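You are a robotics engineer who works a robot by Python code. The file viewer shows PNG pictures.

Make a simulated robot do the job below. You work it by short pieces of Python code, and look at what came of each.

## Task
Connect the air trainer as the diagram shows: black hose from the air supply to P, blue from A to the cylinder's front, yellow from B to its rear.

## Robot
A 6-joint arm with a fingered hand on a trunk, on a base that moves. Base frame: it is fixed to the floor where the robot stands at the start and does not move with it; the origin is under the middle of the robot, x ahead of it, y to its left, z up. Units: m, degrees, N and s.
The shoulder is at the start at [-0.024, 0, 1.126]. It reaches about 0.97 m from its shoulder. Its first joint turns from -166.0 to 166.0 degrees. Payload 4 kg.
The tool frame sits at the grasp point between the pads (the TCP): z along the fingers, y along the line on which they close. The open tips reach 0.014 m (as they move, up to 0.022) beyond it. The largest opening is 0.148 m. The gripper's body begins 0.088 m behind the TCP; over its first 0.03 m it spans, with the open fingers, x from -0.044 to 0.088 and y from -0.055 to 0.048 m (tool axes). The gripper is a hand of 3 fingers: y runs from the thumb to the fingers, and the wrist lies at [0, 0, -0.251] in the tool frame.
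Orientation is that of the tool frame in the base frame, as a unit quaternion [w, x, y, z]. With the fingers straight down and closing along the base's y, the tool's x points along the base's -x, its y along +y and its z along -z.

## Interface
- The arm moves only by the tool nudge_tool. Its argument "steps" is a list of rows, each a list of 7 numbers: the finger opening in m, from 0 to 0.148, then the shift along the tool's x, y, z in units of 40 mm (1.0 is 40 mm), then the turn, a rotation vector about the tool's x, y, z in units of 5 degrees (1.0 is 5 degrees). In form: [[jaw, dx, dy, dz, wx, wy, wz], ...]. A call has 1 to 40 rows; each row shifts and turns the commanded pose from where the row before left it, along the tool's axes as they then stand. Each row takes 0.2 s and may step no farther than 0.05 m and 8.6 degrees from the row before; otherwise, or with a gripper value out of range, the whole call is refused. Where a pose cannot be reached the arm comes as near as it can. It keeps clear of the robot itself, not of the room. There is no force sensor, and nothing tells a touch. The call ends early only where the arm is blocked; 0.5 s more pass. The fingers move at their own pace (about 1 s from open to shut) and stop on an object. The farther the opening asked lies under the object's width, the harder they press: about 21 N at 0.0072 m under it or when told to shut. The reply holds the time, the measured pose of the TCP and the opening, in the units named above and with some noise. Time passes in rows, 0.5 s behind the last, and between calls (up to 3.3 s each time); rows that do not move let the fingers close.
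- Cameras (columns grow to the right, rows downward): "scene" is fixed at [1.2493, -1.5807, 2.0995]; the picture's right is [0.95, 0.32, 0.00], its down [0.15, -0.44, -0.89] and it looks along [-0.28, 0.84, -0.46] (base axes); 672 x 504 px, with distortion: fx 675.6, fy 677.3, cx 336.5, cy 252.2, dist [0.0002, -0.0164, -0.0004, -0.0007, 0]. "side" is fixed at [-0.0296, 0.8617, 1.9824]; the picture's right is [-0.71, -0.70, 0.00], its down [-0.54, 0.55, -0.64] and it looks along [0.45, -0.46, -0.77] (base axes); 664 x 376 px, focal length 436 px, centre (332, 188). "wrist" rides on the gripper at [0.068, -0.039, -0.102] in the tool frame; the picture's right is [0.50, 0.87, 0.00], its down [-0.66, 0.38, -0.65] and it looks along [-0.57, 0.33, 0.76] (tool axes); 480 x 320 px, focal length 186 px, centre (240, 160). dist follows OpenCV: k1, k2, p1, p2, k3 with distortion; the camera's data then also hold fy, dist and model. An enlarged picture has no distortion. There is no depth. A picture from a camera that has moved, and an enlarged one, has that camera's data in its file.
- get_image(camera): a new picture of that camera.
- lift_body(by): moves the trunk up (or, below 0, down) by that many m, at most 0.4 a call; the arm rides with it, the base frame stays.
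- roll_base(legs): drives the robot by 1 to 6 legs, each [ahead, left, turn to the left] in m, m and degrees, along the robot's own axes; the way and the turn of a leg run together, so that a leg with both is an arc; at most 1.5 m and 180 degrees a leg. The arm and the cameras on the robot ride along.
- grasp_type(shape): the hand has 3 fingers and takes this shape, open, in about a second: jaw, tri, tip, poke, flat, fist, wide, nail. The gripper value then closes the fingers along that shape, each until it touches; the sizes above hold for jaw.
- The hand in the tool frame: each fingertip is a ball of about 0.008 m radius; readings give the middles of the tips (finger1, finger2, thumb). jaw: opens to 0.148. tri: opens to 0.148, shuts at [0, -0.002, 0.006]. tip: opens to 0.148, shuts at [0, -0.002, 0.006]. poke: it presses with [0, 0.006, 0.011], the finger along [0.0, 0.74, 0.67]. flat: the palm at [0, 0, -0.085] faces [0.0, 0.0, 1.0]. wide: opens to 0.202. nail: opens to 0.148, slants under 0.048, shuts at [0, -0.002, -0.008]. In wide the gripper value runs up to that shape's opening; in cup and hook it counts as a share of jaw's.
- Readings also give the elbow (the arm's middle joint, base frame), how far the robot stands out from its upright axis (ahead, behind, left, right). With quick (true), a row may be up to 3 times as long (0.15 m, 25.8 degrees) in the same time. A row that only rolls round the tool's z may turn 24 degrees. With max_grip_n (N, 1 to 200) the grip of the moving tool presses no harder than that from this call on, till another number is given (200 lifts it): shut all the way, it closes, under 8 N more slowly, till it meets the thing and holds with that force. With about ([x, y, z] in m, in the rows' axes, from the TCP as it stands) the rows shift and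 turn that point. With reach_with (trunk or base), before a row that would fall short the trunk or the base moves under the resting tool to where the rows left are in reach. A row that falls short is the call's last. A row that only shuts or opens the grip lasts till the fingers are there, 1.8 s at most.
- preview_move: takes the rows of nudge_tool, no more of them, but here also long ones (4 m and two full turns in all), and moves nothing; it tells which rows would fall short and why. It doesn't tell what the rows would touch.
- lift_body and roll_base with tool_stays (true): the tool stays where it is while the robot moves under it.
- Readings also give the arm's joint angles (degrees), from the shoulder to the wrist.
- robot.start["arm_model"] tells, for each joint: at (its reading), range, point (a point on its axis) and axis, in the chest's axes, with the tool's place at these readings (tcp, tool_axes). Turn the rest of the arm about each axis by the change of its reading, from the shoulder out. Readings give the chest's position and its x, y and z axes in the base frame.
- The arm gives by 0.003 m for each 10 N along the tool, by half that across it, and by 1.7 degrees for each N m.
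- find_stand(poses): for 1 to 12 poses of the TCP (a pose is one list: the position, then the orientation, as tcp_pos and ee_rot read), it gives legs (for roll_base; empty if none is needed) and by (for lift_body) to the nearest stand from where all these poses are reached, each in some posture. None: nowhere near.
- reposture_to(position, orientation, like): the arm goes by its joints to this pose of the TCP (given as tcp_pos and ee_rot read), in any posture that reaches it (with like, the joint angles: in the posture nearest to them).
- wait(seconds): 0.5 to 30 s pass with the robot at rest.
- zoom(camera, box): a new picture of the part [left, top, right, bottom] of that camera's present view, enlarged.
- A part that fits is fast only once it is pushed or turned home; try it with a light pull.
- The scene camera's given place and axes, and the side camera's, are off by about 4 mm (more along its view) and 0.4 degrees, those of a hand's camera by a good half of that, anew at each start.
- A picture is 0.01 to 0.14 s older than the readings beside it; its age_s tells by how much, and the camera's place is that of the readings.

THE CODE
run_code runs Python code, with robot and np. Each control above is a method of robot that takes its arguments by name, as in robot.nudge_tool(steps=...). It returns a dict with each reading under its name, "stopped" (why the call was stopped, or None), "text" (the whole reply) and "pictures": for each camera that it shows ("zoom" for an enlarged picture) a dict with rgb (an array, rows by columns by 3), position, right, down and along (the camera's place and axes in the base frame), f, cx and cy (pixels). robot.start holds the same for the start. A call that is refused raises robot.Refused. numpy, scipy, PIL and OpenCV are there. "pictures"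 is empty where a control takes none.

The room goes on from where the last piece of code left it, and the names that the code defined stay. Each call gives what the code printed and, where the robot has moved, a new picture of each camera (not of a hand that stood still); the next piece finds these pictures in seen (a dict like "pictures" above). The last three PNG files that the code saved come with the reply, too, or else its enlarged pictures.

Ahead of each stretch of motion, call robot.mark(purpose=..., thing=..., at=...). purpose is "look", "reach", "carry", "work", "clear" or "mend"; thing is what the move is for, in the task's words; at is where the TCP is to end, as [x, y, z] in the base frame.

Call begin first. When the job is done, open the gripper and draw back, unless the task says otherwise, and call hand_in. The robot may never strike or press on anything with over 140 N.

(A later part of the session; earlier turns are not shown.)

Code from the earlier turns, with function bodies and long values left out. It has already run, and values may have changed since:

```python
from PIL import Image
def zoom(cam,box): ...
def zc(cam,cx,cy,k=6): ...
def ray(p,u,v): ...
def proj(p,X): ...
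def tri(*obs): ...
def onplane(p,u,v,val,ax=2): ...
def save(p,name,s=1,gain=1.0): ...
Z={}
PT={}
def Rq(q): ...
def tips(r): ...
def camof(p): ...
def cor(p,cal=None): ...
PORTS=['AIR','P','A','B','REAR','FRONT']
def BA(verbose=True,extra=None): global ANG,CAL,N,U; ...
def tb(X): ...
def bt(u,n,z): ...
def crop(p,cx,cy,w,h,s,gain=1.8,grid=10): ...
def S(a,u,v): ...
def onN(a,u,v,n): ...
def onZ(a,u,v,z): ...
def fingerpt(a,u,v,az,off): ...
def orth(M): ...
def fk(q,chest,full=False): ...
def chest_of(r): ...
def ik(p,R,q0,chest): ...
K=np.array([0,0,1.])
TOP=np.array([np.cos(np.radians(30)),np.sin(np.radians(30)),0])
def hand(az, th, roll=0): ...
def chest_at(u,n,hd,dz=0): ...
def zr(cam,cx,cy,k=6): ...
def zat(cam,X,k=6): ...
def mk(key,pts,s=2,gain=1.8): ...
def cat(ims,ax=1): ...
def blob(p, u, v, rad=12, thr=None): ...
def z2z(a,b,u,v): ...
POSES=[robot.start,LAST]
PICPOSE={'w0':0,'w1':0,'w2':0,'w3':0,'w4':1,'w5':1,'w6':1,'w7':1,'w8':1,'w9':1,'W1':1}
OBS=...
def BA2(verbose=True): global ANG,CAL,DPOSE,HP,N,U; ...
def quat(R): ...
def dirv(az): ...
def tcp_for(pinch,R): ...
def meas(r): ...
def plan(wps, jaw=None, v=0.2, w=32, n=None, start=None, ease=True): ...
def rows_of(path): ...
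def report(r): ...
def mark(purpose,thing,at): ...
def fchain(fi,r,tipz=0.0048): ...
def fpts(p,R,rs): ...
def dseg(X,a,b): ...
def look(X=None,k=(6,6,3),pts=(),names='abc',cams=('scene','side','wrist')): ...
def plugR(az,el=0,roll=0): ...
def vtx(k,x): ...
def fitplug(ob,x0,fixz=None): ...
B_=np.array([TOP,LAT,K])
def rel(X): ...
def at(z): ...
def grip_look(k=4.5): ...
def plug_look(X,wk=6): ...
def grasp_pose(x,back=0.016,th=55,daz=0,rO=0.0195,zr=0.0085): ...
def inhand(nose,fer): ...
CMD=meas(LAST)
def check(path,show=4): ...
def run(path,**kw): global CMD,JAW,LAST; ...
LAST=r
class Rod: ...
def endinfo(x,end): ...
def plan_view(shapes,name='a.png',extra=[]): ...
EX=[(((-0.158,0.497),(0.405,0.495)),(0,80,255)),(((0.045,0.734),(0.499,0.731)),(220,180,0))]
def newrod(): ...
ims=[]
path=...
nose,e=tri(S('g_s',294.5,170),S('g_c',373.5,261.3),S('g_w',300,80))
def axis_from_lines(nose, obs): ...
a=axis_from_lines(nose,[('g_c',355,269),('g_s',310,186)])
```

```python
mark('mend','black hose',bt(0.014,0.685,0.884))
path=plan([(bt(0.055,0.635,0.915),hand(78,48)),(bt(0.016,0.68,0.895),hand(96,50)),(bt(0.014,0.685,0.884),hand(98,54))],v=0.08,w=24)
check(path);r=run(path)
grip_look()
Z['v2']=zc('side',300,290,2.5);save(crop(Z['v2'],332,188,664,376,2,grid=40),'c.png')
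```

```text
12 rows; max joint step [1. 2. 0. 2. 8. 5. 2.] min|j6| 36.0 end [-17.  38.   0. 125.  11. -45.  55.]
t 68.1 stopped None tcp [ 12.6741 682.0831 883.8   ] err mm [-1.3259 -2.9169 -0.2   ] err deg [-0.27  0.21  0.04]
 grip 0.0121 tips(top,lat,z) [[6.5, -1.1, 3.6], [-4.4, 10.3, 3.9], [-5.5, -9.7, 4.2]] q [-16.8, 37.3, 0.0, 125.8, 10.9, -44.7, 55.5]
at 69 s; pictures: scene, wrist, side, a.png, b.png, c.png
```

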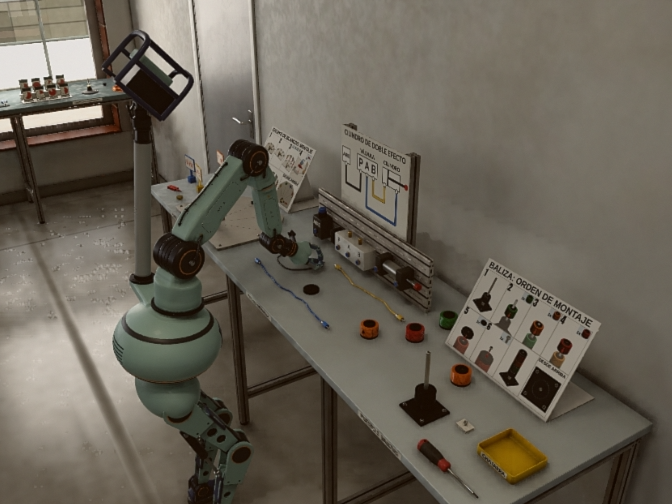

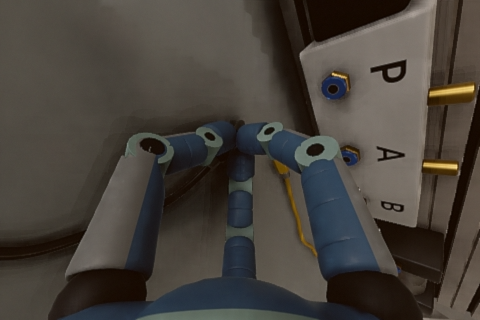

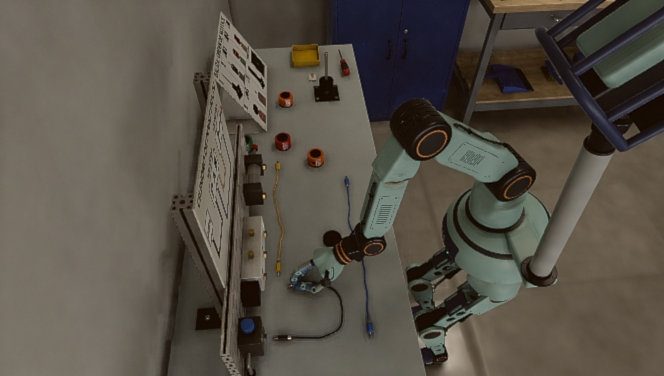

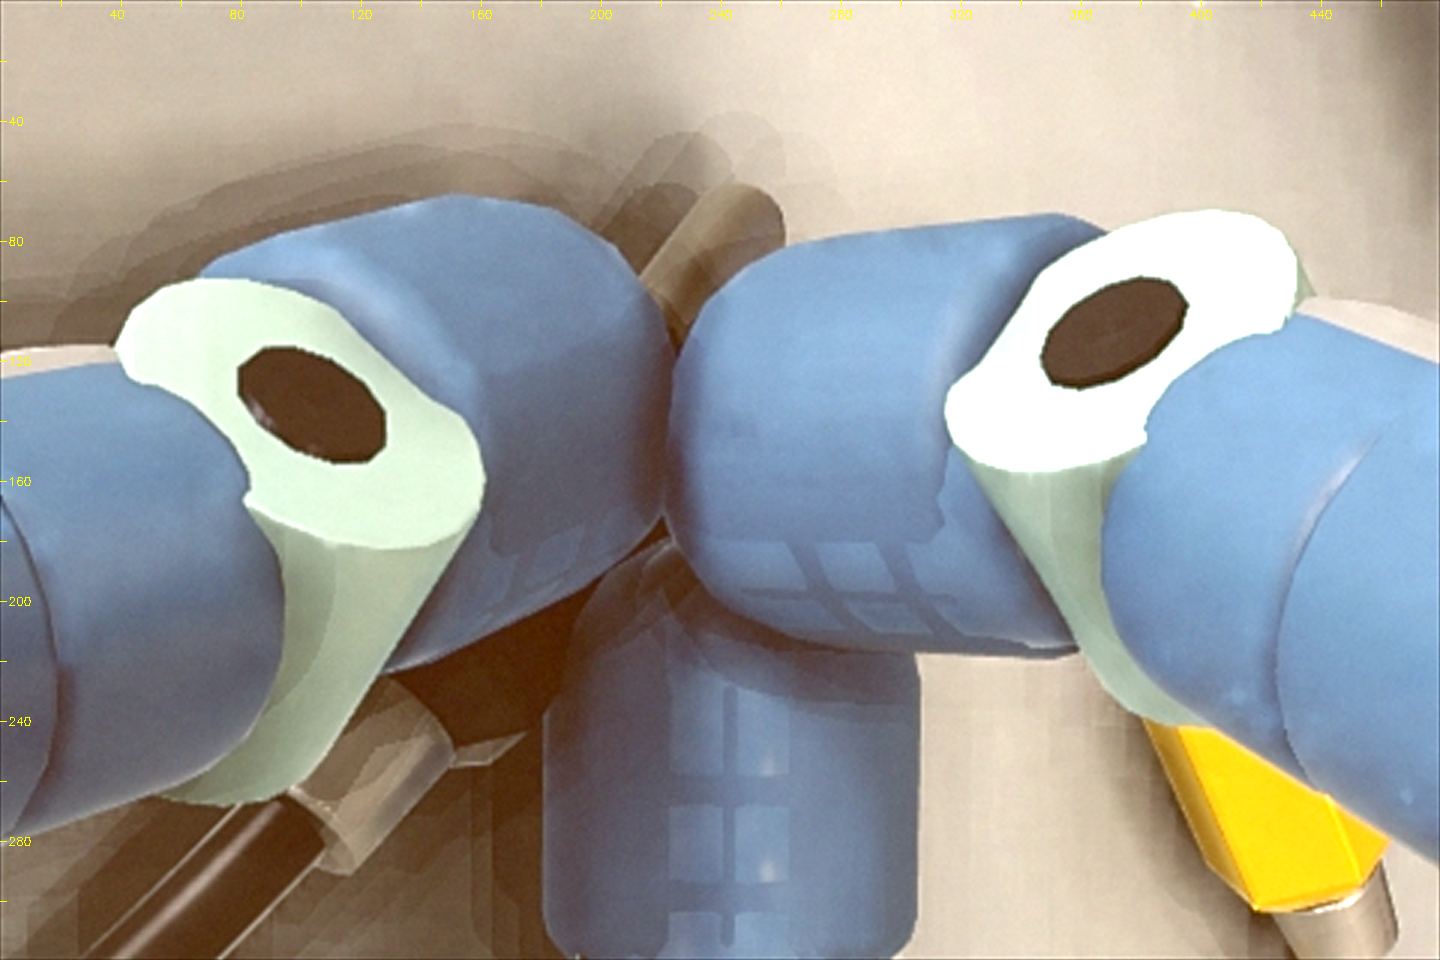

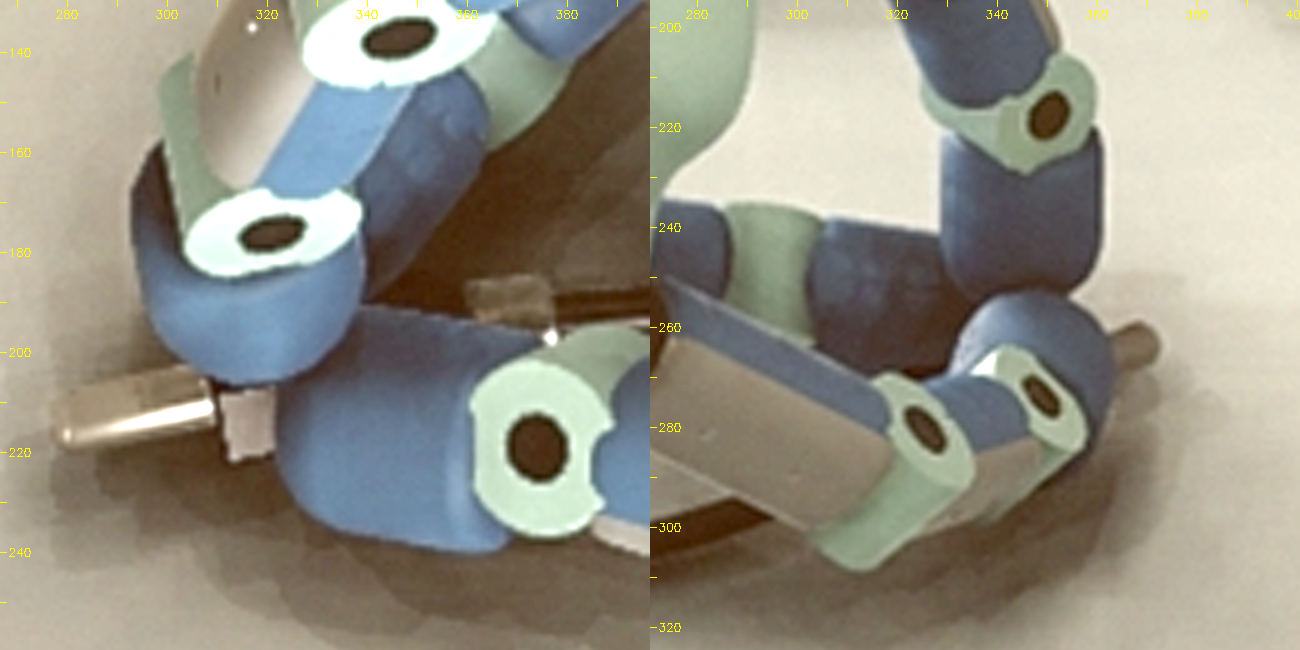

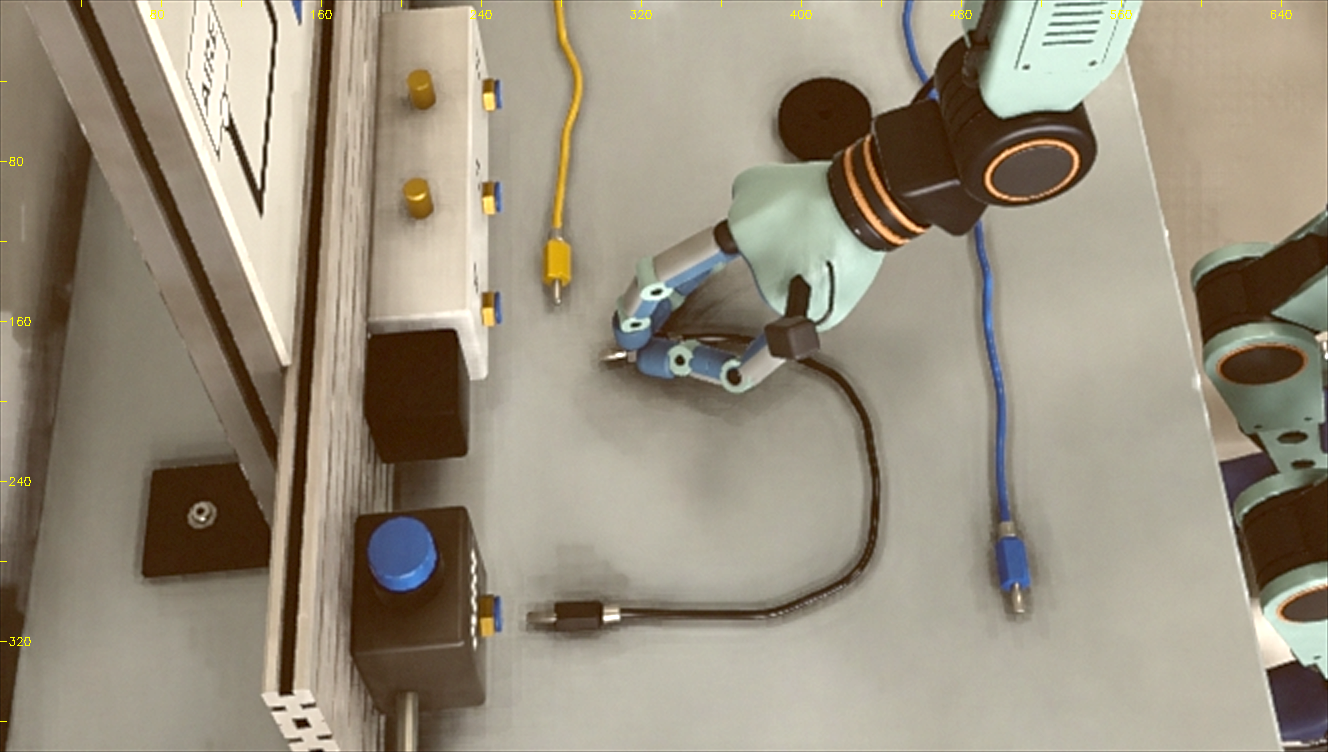

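```python
p,R=CMD
R2=hand(94,56);p2=p-dirv(98)*0.005+K*0.0
mark('mend','black hose',p2)
r=run([(p,R,0.024)]+plan([(p2,R2)],jaw=0.024,n=2,ease=False)[:0]+[((p+p2)/2,hand(96,55),0.024),(p2,R2,0.024)])
grip_look()
```

```text
t 70.3 stopped None tcp [ 13.4315 677.1156 884.2   ] err mm [-1.2644 -2.933   0.2   ] err deg [-0.12 -0.05  0.3 ]
 grip 0.0241 tips(top,lat,z) [[20.1, 0.5, 6.1], [-9.8, 17.2, 6.2], [-10.3, -17.1, 6.6]] q [-19.1, 38.1, 0.0, 126.8, 17.5, -48.9, 54.3]
at 71 s; pictures: scene, wrist, side, a.png, b.png
```

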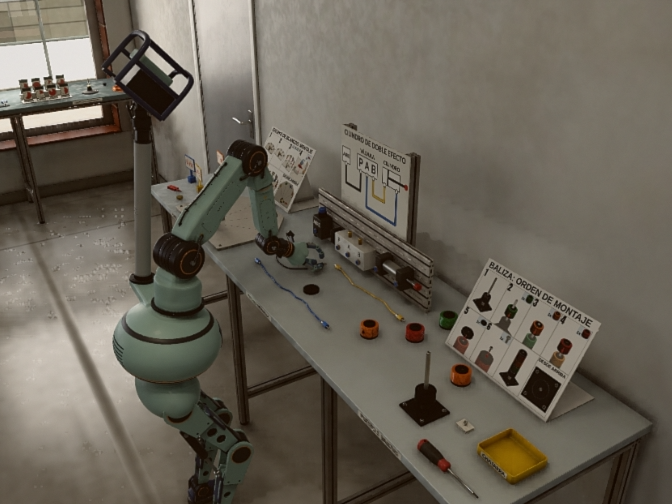

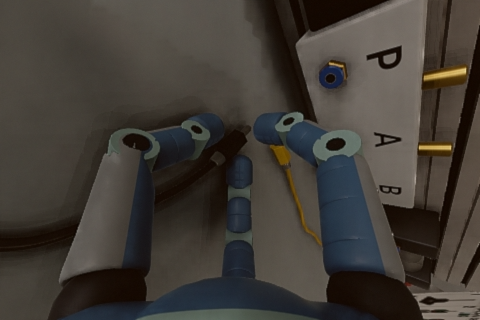

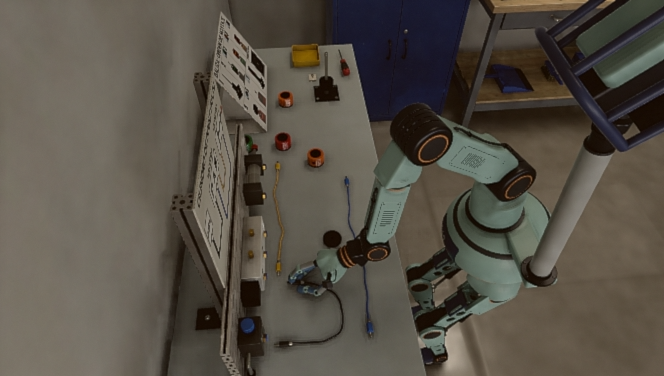

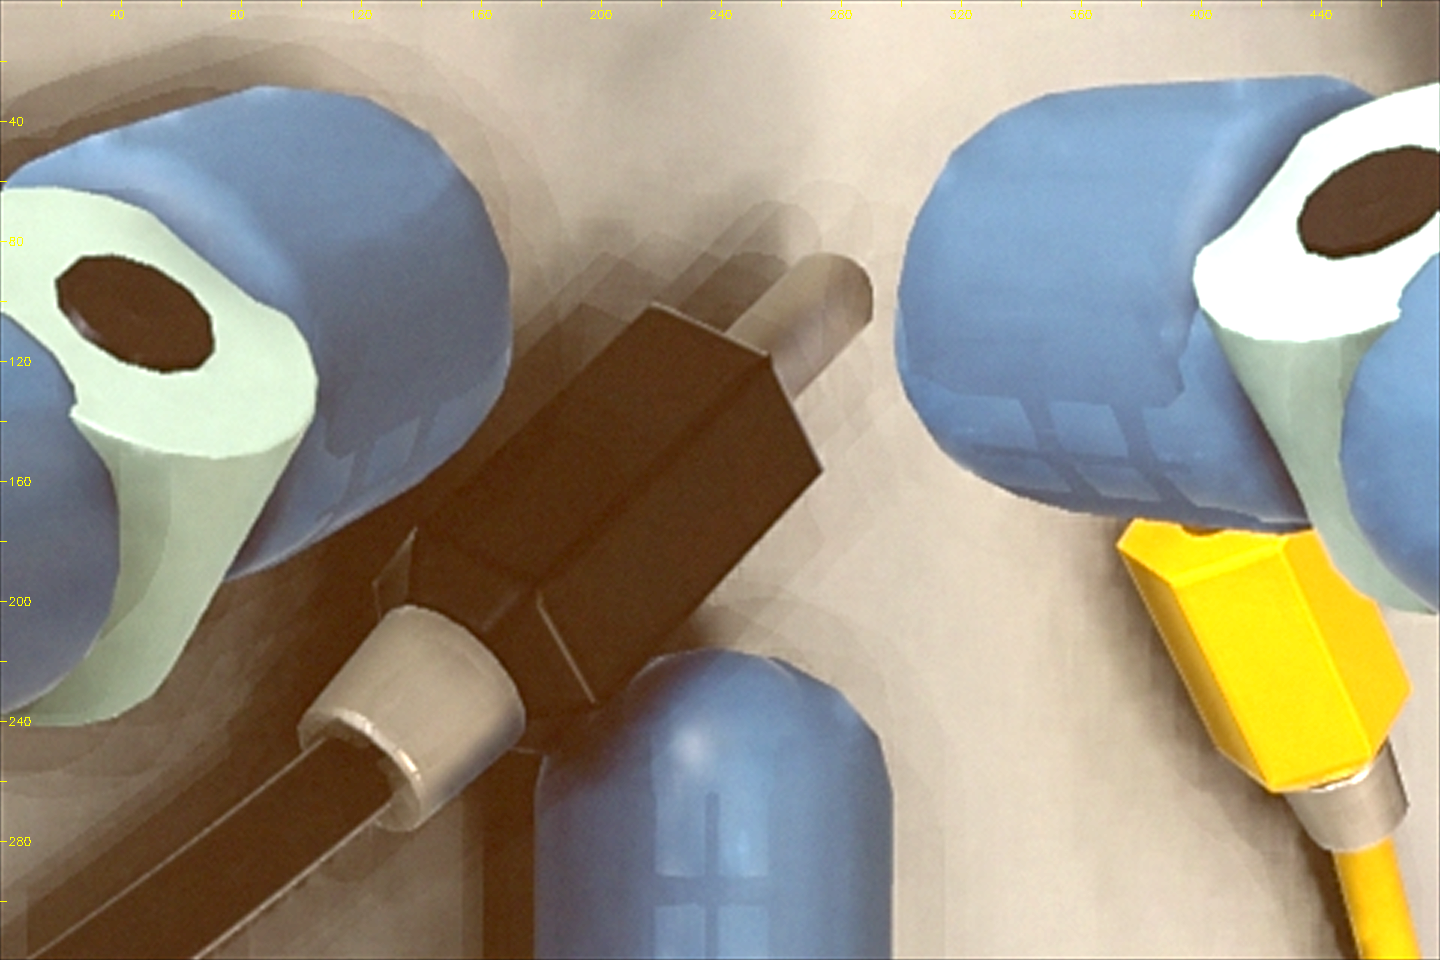

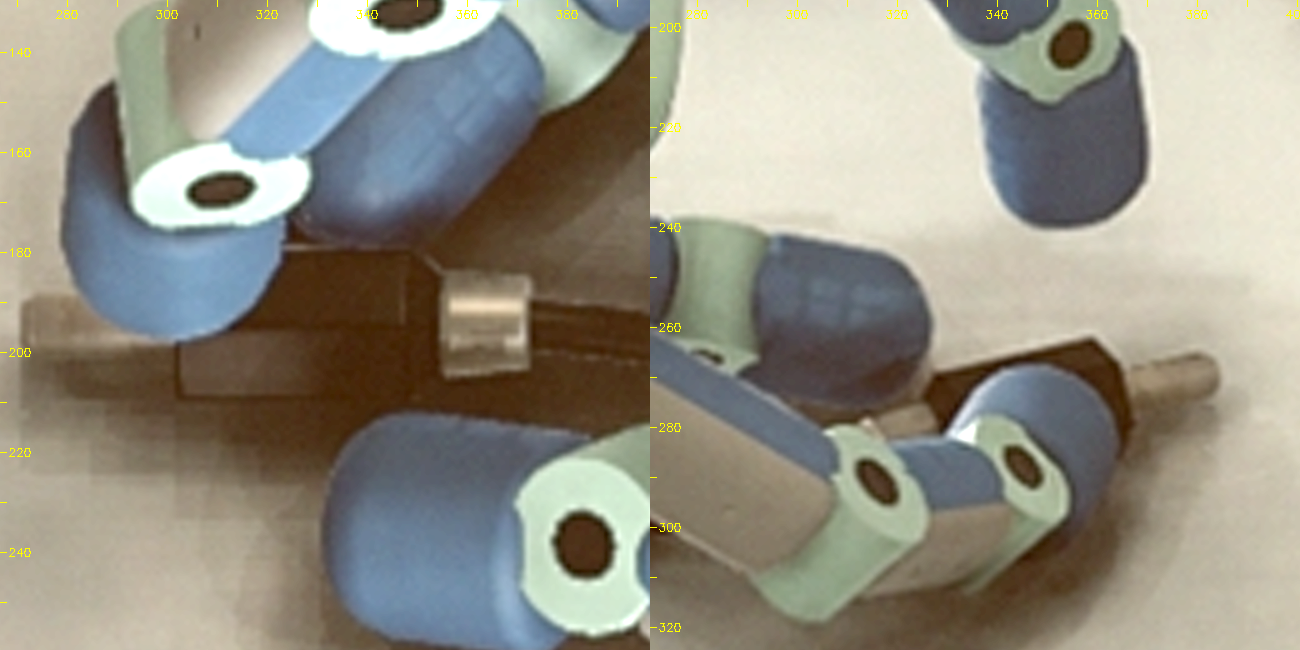

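```python
obw=[('g_w',vtx(0,0),217.7,101),('g_w',vtx(1,0),256.3,117.7),('g_w',vtx(2,0),274,156),('g_w',vtx(0,-.022),138,176),('g_w',vtx(1,-.022),179,197),('g_w',vtx(2,-.022),198,234)]
obs_=[('g_s',vtx(0,0),302.5,209),('g_s',vtx(1,0),302,194.7),('g_s',vtx(1,-.022),347.5,194.3),('g_s',vtx(2,-.022),348.5,179.5),('g_c',vtx(1,0),358.7,262),('g_c',vtx(2,0),365.3,267.7)]
xw=fitplug(obw,[0.013,0.695,0.865,85,0,0]);xw2=fitplug(obw,xw,fixz=0.865);xs=fitplug(obs_,xw,fixz=0.865)
Z['pP']=zat('wrist',PT['P'],6);uv=proj(cor(Z['pP']),PT['P']);b=blob(Z['pP'],uv[0],uv[1],45);print(uv,b)
POSES.append(LAST);PICPOSE['pP']=len(POSES)-1;OBS.append(('P','pP',b[0],b[1],1.0))
save(mk('pP',[PT['P']]),'a.png')
print([tb(t) for t in tips(LAST)])
```

```text
fit [ 0.0193  0.6999  0.8652 85.8717  1.8964  0.6065] rms 0.83
fit [ 0.0192  0.6996  0.8652 85.4286  0.6906  0.9102] rms 0.98
fit [ 0.0202  0.6969  0.8646 84.377  -0.0067 -0.2045] rms 0.65
[240.1449 160.0482] (np.float64(260.7656315131305), np.float64(141.46772092538558), np.float64(2399.0))
[array([0.0127, 0.6935, 0.8975]), array([0.0306, 0.678 , 0.8726]), array([-0.0036,  0.6755,  0.8719])]
at 71 s; pictures: a.png
```

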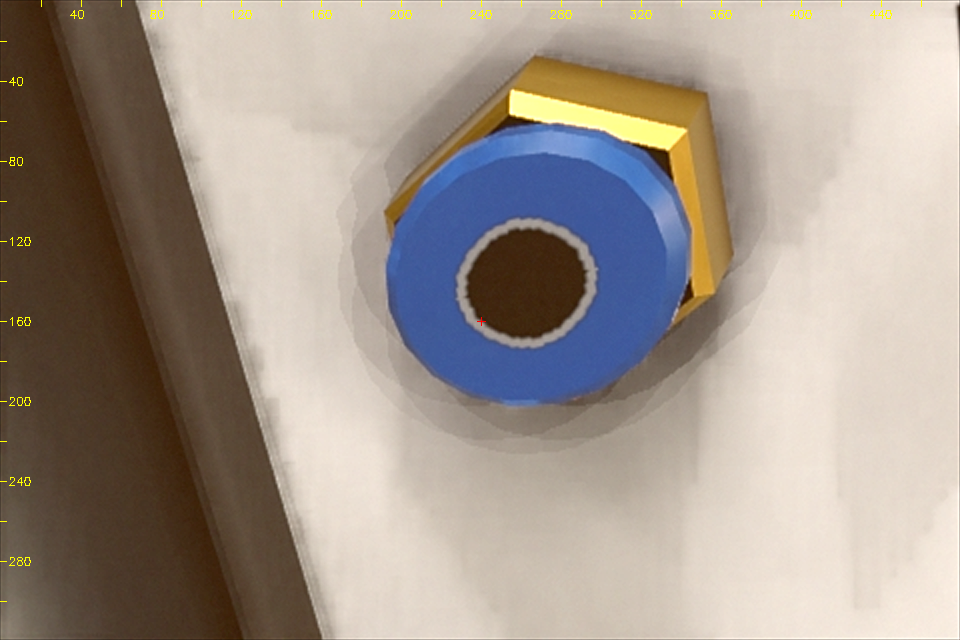

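```python
OBS[-1]=('P','pP',263.3,141.3,1.0)
Z['t_w'],Z['t_s'],Z['t_c']=Z['g_w'],Z['g_s'],Z['g_c'];PICPOSE['t_w']=len(POSES)-1
OBS+=[('v0f','t_w',217.7,101,1.5),('v0f','t_s',302.5,209,.7),('v1f','t_w',256.3,117.7,1.5),('v1f','t_s',302,194.7,.7),('v1f','t_c',358.7,262,.7),('v1b','t_w',179,197,2),('v1b','t_s',347.5,194.3,.7),('v2f','t_w',274,156,1.5),('v2f','t_c',365.3,267.7,1)]
import inspect
src=inspect.getsource(BA2) if False else None
BA2();print(np.degrees(ANG))
for k in PT:
    if k in PORTS or k[0]=='v': print(k,tb(PT[k]))
```

```text
scene [ 0.0203 -0.5366 -0.168 ] [-3.5407  2.8848 -3.5442]
side [ 0.0282  0.0153 -0.1515] [ 1.0325 -0.8067 -4.6166]
wrist [ 0.0528 -0.0636 -0.1785] [ 0.5507 -0.0057  1.8843]
HP [ 66.7503 -47.2817  78.404  -15.2743   8.9065   8.2963   9.4706   8.0405]
[[ 0.1113 -0.0322  0.0531]
 [-0.0699 -0.0231 -0.0533]
 [ 0.0139 -0.0143 -0.0068]
 [-0.0477  0.0215  0.011 ]] [[ 0.1409 -0.055   0.1348]
 [-0.2518  0.3602  0.1612]
 [ 0.1638  0.0658  0.197 ]
 [-0.025  -0.3254 -0.6098]]
rms 0.45980854976884444
-39.79704336692488
AIR [-0.1545  0.761   0.9195]
P [0.016  0.761  0.9195]
A [0.0862 0.761  0.9195]
B [0.1565 0.761  0.9195]
REAR [0.2766 0.761  0.9494]
FRONT [0.3968 0.761  0.9494]
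v0f [0.0115 0.6977 0.8666]
v1b [0.0143 0.676  0.8725]
v1f [0.0155 0.6975 0.8734]
v2f [0.0239 0.6974 0.8728]
at 71 s; pictures: none, as the robot has not moved
```

```python
ZT=0.8597;ZA=ZT+0.007
xw=fitplug(obw,xw,fixz=ZA);xs=fitplug(obs_,xw,fixz=ZA)
def grasp_pose(x,back=0.019,th=56,daz=0,rO=0.0195,zr=0.0068):
    R=hand(x[3]+daz,th);c=bt(x[0],x[1],ZT+zr)-dirv(x[3])*back
    return c-R@(-0.5*rO*TOP+0.006*K),R
pg,Rg=grasp_pose(xw,back=0.019,daz=1.5)
off=CMD[0]-meas(LAST)[0];off[2]=0
pg=pg+off;print(tb(pg-CMD[0]))
mark('mend','black hose',pg)
p,R=CMD
path=plan([(pg+K*0.003,Rg)],n=2,ease=False)+[(pg,Rg,0.024)]
check(path);r=run(path)
grip_look()
```

```text
fit [ 0.0194  0.6976  0.8667 85.1323  0.462   0.6212] rms 0.9
fit [ 0.0198  0.6973  0.8665 84.5353 -0.006  -0.1381] rms 0.52
[ 0.004   0.0021 -0.0061]
3 rows; max joint step [1. 1. 0. 1. 6. 0. 1.] min|j6| 49.0 end [-22.  40.   0. 124.  29. -49.  52.]
t 72.3 stopped None tcp [ 16.477  679.2076 879.4   ] err mm [-2.5992 -2.8895  1.4617] err deg [-0.01  0.15  0.28]
 grip 0.024 tips(top,lat,z) [[20.1, 0.5, 6.1], [-9.3, 17.7, 5.9], [-9.1, -16.5, 5.1]] q [-22.2, 39.6, 0.0, 124.8, 29.0, -49.5, 52.1]
at 73 s; pictures: scene, wrist, side, a.png, b.png
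```

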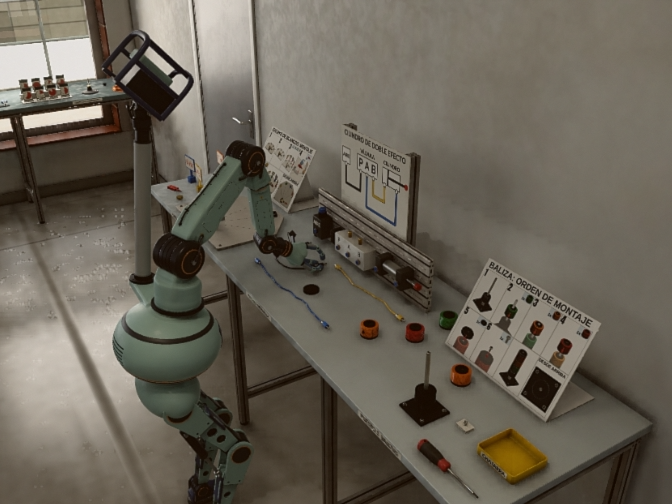

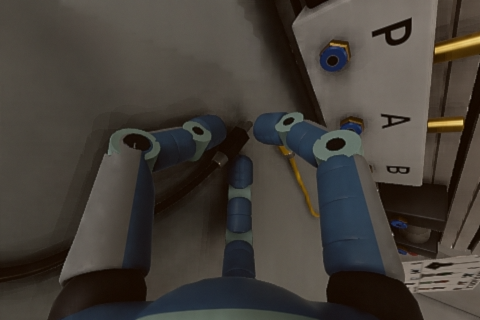

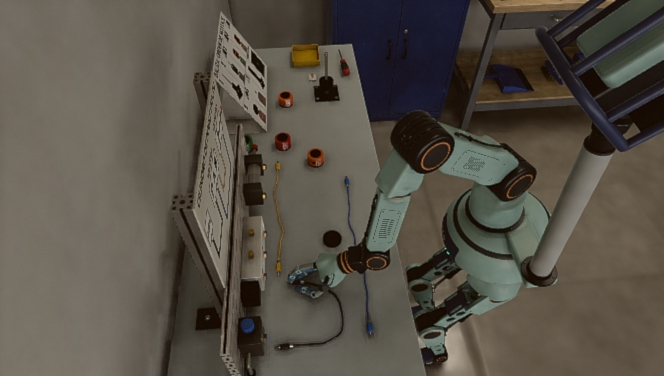

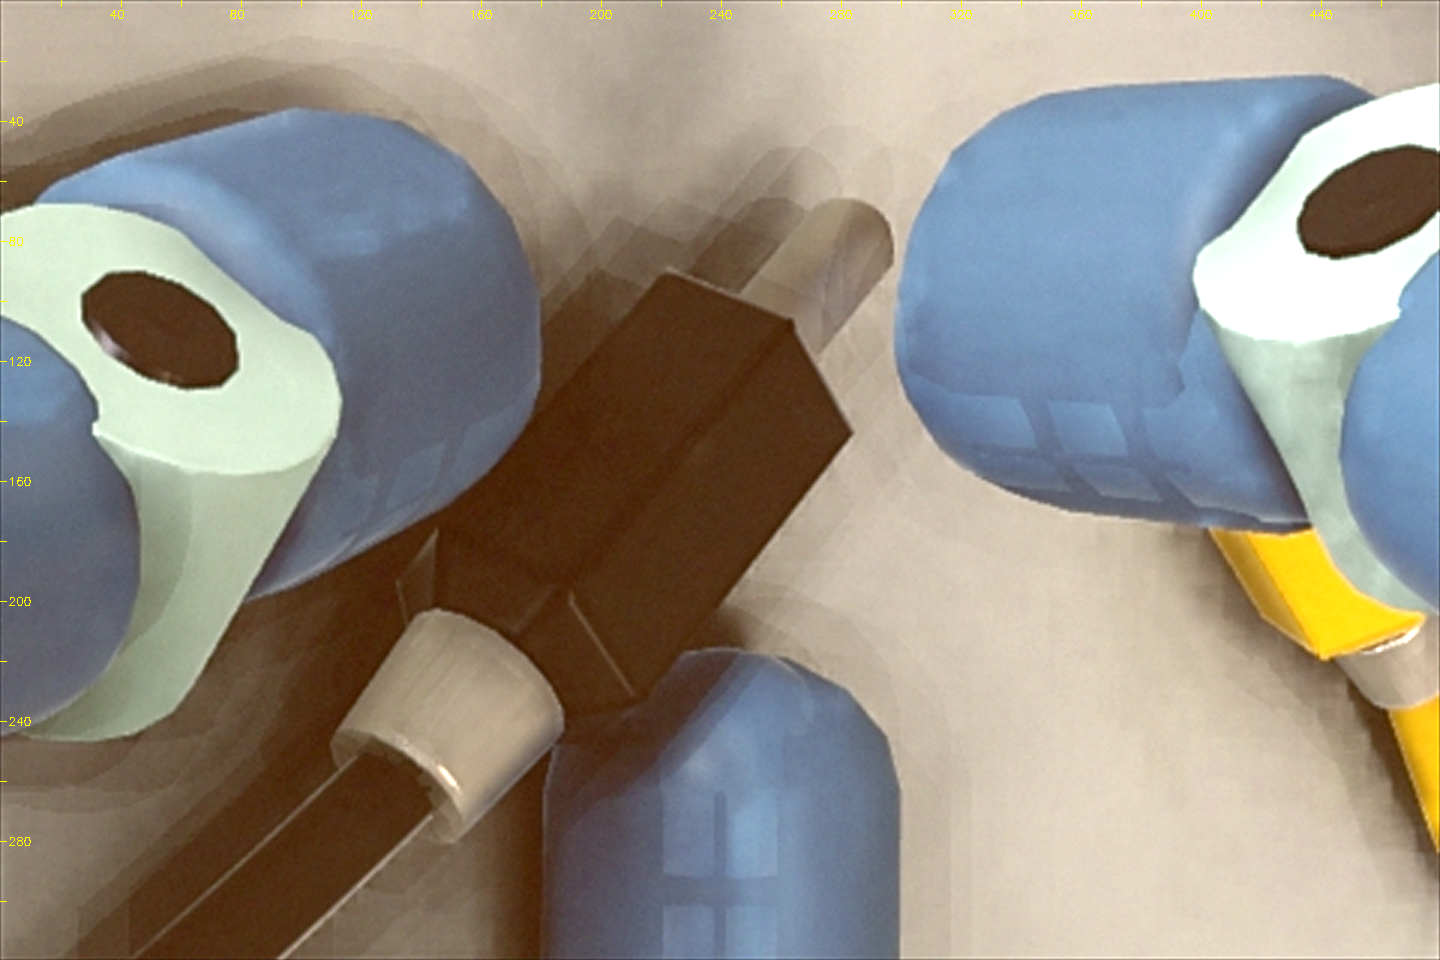

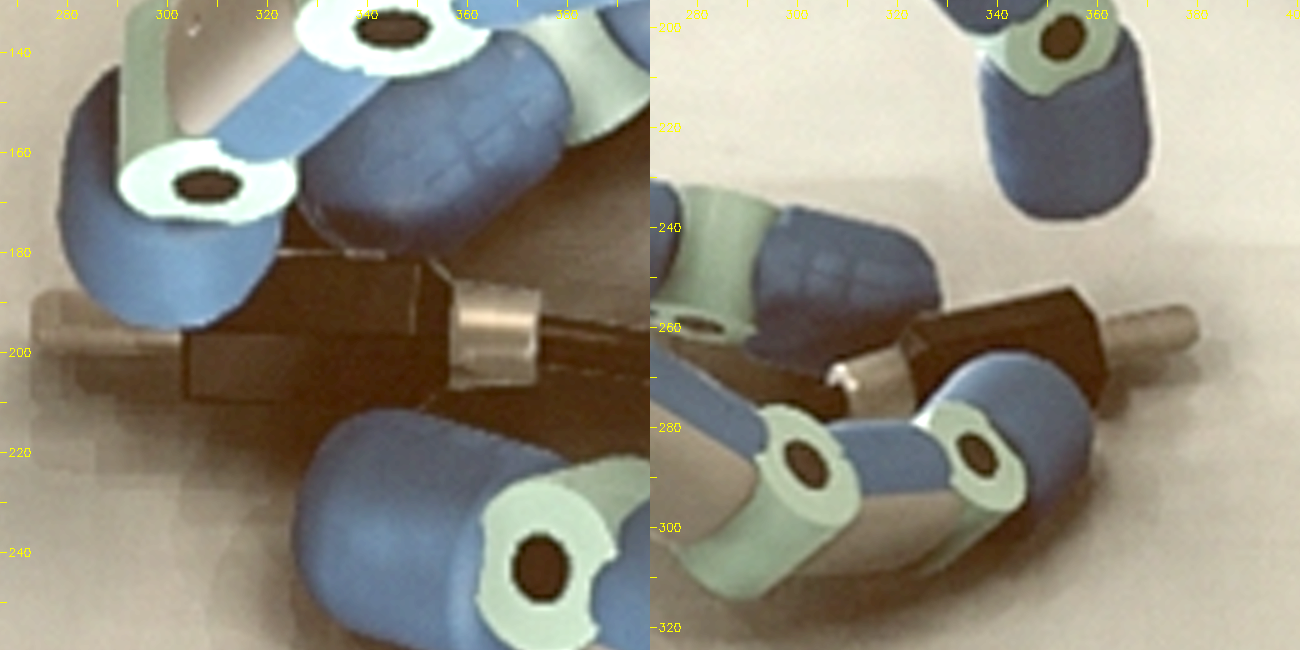

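```python
p,R=CMD;f_=dirv(86)
mark('mend','black hose',p-K*0.003)
pc_=p-K*0.003+f_*0.0015
r=run([(p+f_*0.001,R,0.0),(p-K*0.002+f_*0.0015,R,0.0),(pc_,R,0.0),(pc_,R,0.0),(pc_,R,0.0)],max_grip_n=12)
G1=zc('wrist',240,142,4.5)
NT=B_.T@np.array([0.0092,-0.001,0.0292])
Rp=hand(90,43);tgt=PT['P']-N*0.015
pp=tgt-Rp@NT+bt(0.002,0.003,0)
mark('carry','black hose',pp)
path=[(pc_+K*z,R,0.0) for z in (0.002,0.007)]
path+=plan([(bt(tb(pp)[0],0.695,0.91),hand(89,48)),(pp,Rp)],v=0.07,w=20,start=path[-1][:2])
check(path);r=run(path)
def port_look(port):
    X=PT[port]-N*0.012
    Z['g_w']=zc('wrist',250,135,4.5);Z['g_s']=zat('side',X);Z['g_c']=zat('scene',X)
    save(crop(Z['g_w'],240,160,480,320,3,gain=2.8,grid=20),'a.png')
    us=proj(cor(Z['g_s']),X);uc=proj(cor(Z['g_c']),X)
    save(cat([crop(Z['g_s'],int(us[0])+15,int(us[1]),130,110,6,gain=2.5),crop(Z['g_c'],int(uc[0])-15,int(uc[1]),110,110,6,gain=2.5)]),'b.png')
port_look('P');save(crop(G1,240,160,480,320,2,gain=2.8,grid=20),'c.png')
```

```text
t 74.5 stopped None tcp [ 16.836  682.3701 877.7   ] err mm [-2.3449 -1.2234  2.7617] err deg [0.23 0.07 0.33]
 grip 0.0146 tips(top,lat,z) [[6.0, -0.1, 4.6], [-4.5, 12.3, 4.2], [-7.2, -12.1, 3.1]] q [-22.0, 40.0, 0.0, 124.3, 28.9, -49.6, 52.1]
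9 rows; max joint step [1. 3. 0. 3. 5. 7. 6.] min|j6| 18.0 end [-18.  30.   0. 114.  46. -18.  26.]
t 76.8 stopped None tcp [ 18.8006 720.3199 933.2   ] err mm [-0.1903 -2.0446 -1.3931] err deg [-0.07  0.11 -0.01]
 grip 0.002 tips(top,lat,z) [[4.6, -0.7, 6.8], [-5.8, 10.2, 6.4], [-5.9, -10.3, 6.4]] q [-17.7, 29.7, 0.0, 114.1, 45.8, -18.3, 26.8]
at 78 s; pictures: scene, wrist, side, a.png, b.png, c.png
```

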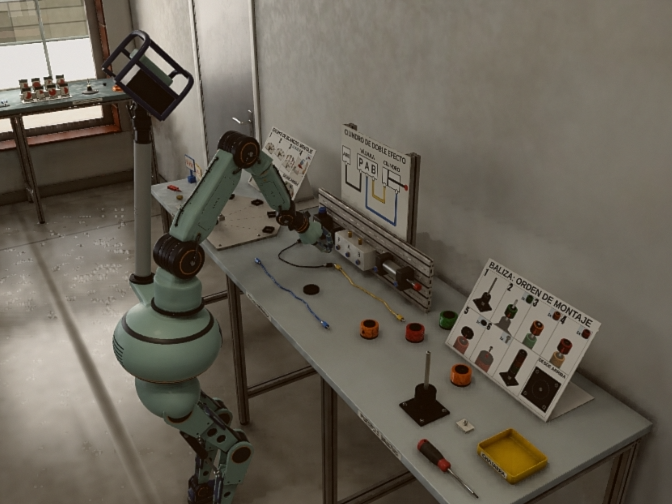

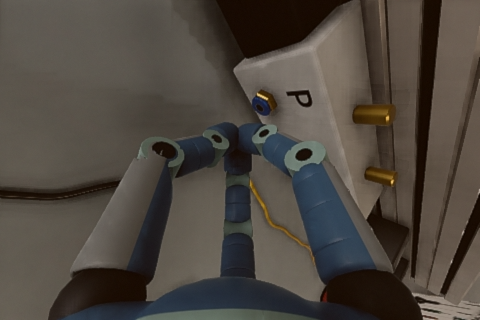

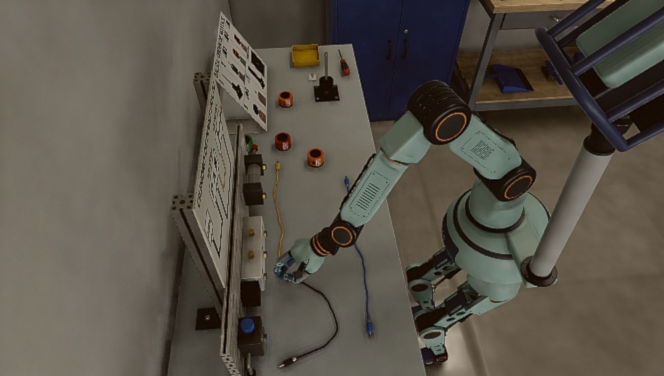

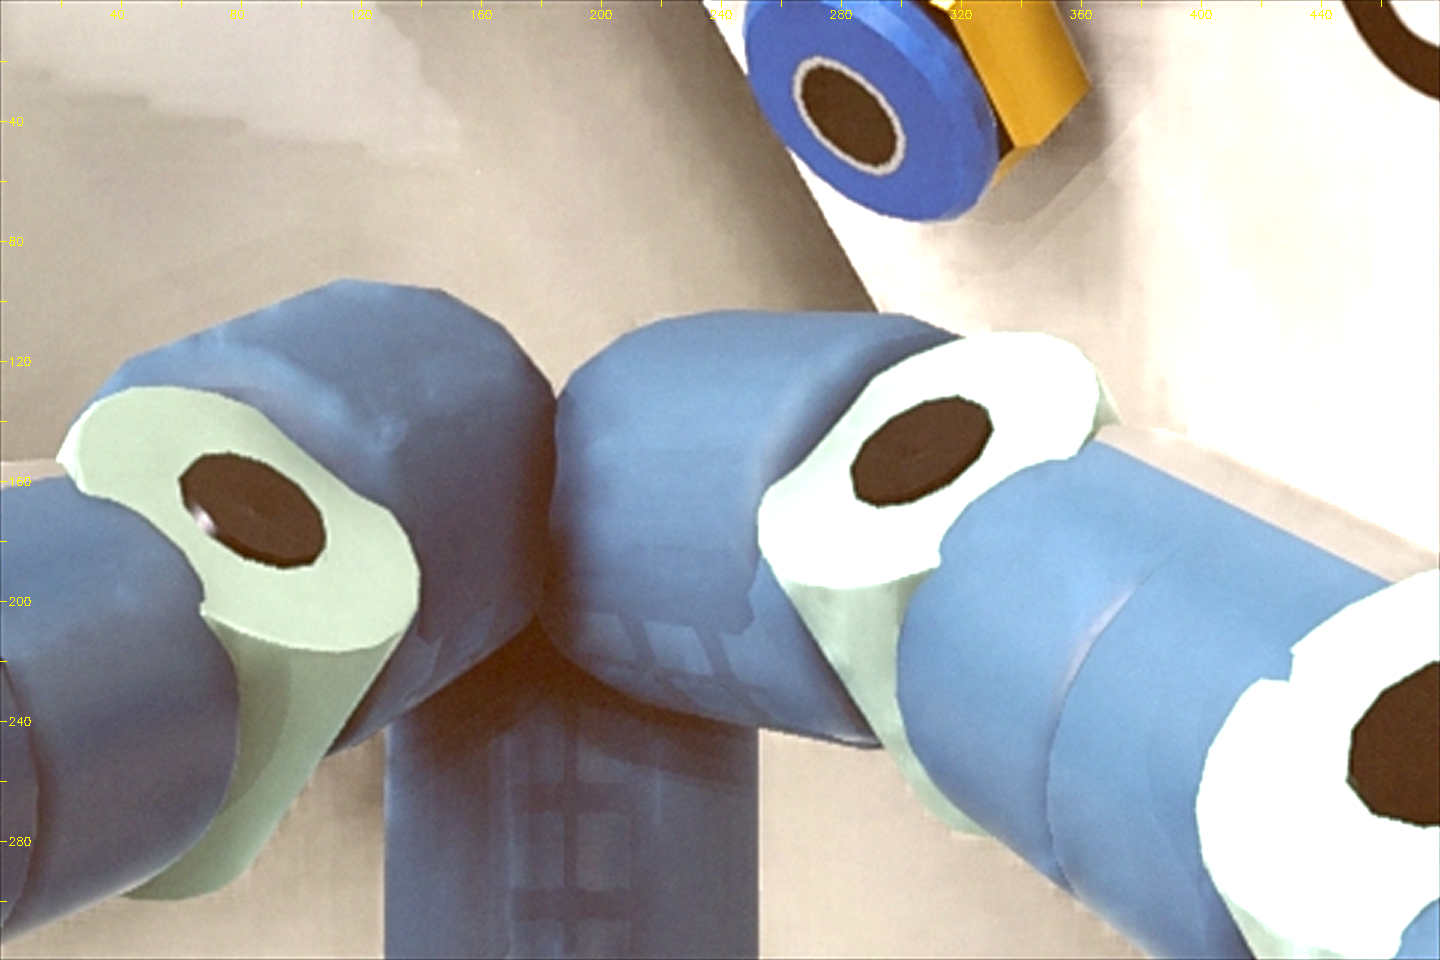

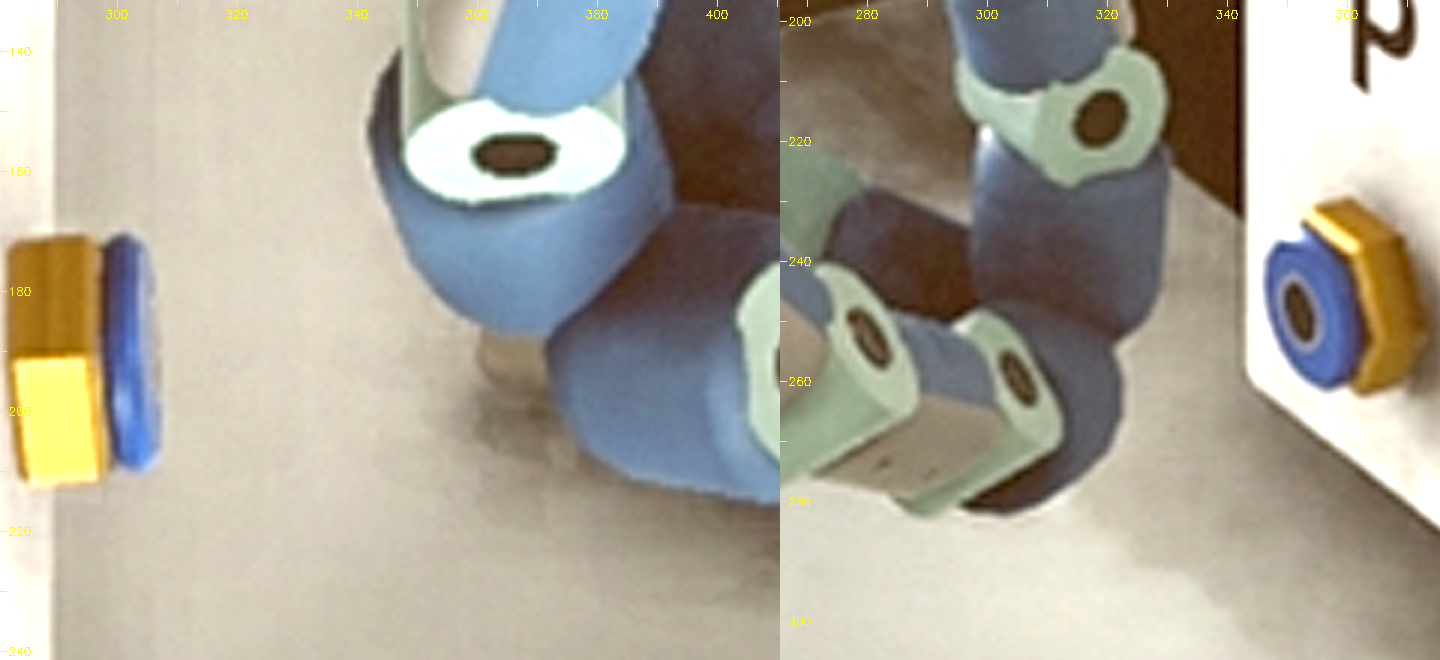

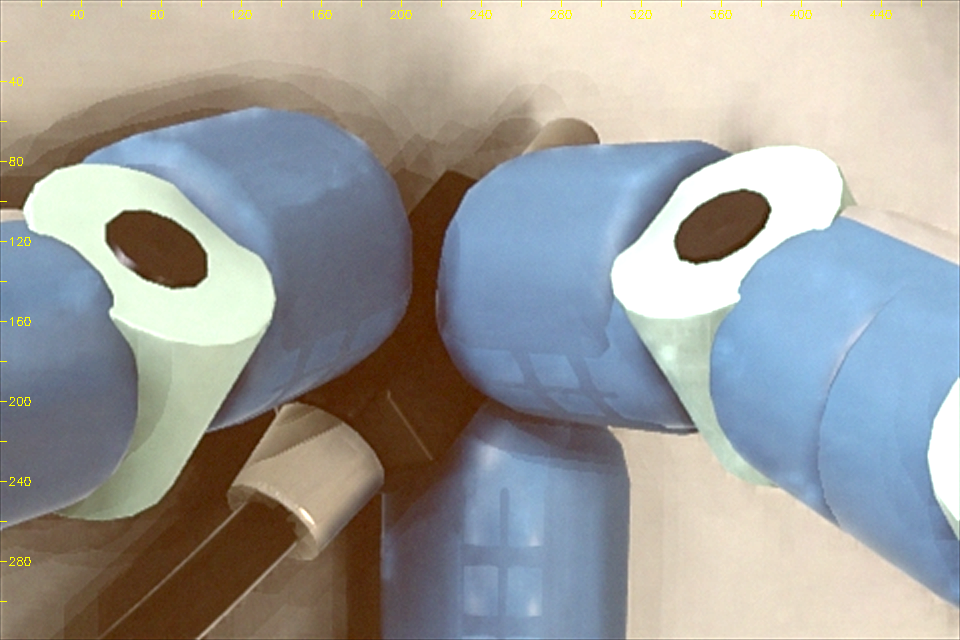

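```python
Z['v2']=zc('side',300,315,3);save(crop(Z['v2'],332,188,664,376,2,gain=2.2,grid=20),'a.png')
Z['v']=zc('scene',312,250,5);save(crop(Z['v'],336,253,672,506,2,gain=2.2,grid=20),'b.png')
print(LAST['joint angles'])
```

```text
[-17.7, 29.7, 0.0, 114.1, 45.8, -18.3, 26.8]
at 78 s; pictures: a.png, b.png
```

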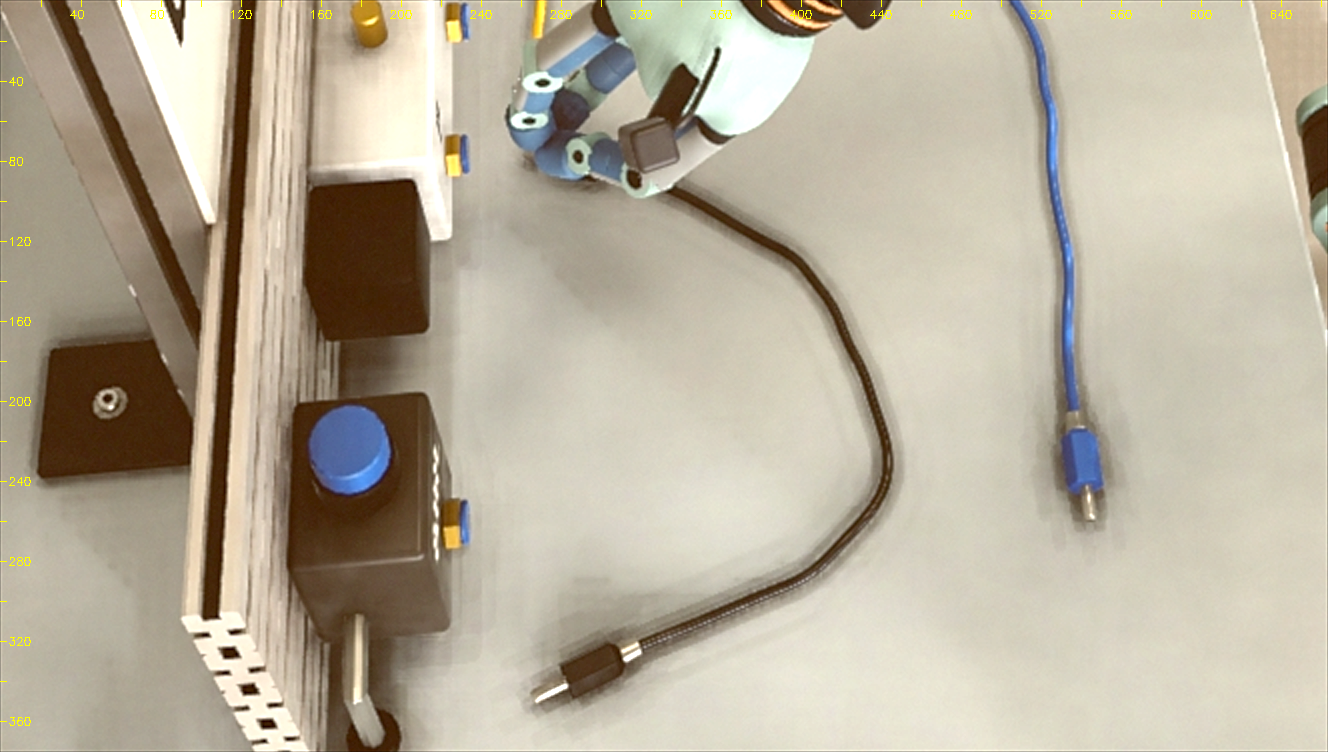

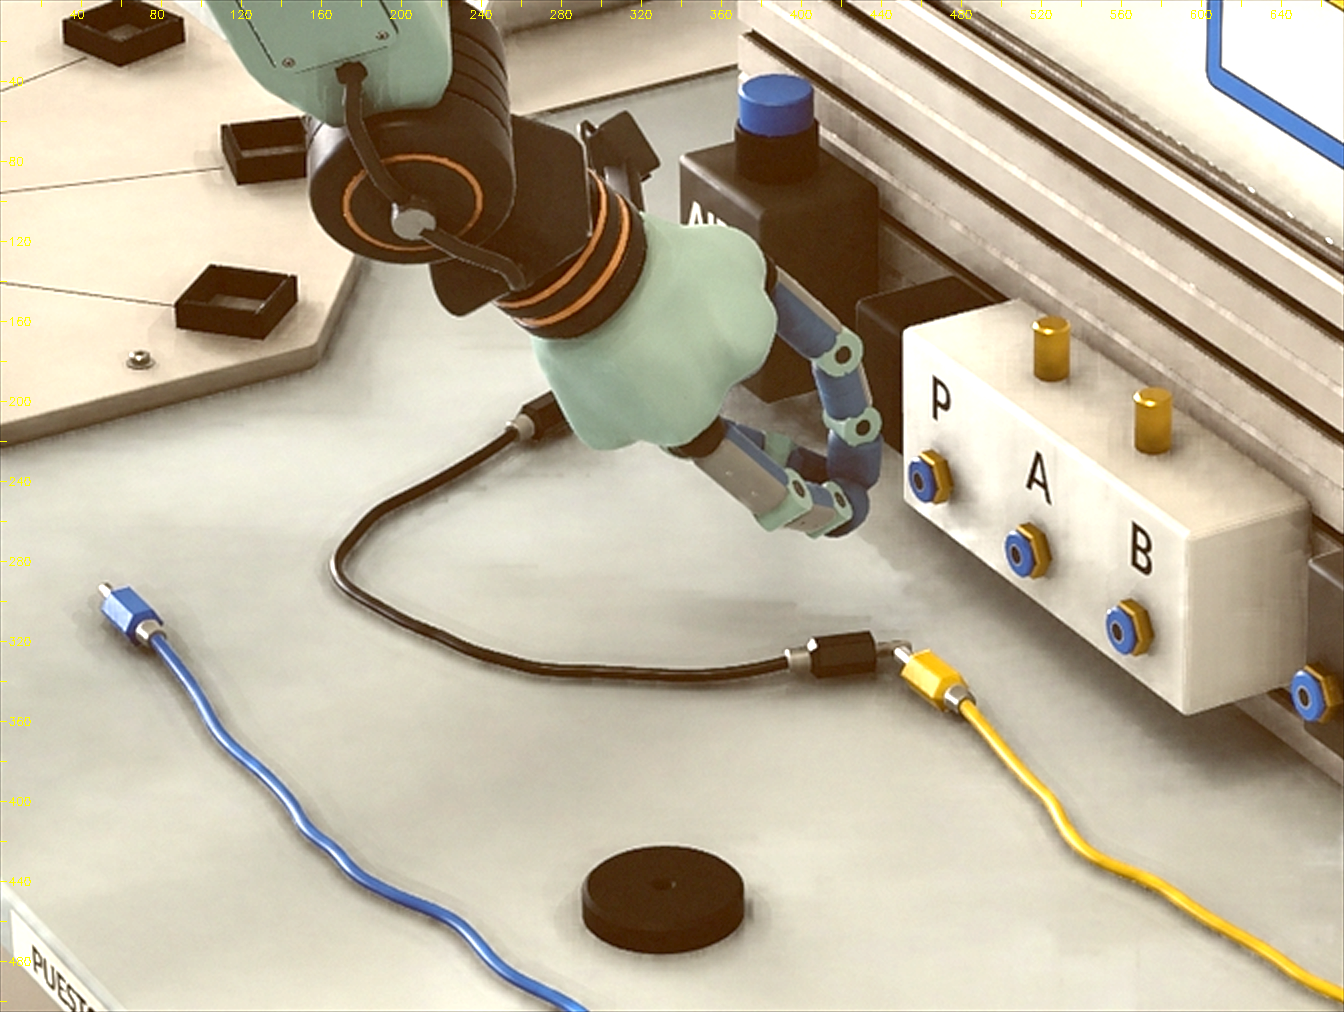

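```python
import inspect
Z['scene']=robot.get_image(camera='scene')['pictures']['scene']
Z['side']=robot.get_image(camera='side')['pictures']['side']
Xc=bt(0.0,0.65,0.87)
Z['o_s']=zat('side',Xc,2.5);Z['o_c']=zat('scene',Xc,3)
save(mk(Z['o_s'],[],2),'a.png');save(mk(Z['o_c'],[],2),'b.png');save(cat([mk(Z['scene'],[],1),mk(Z['side'],[],1)]),'c.png')
```

```text
at 78 s; pictures: a.png, b.png, c.png
```

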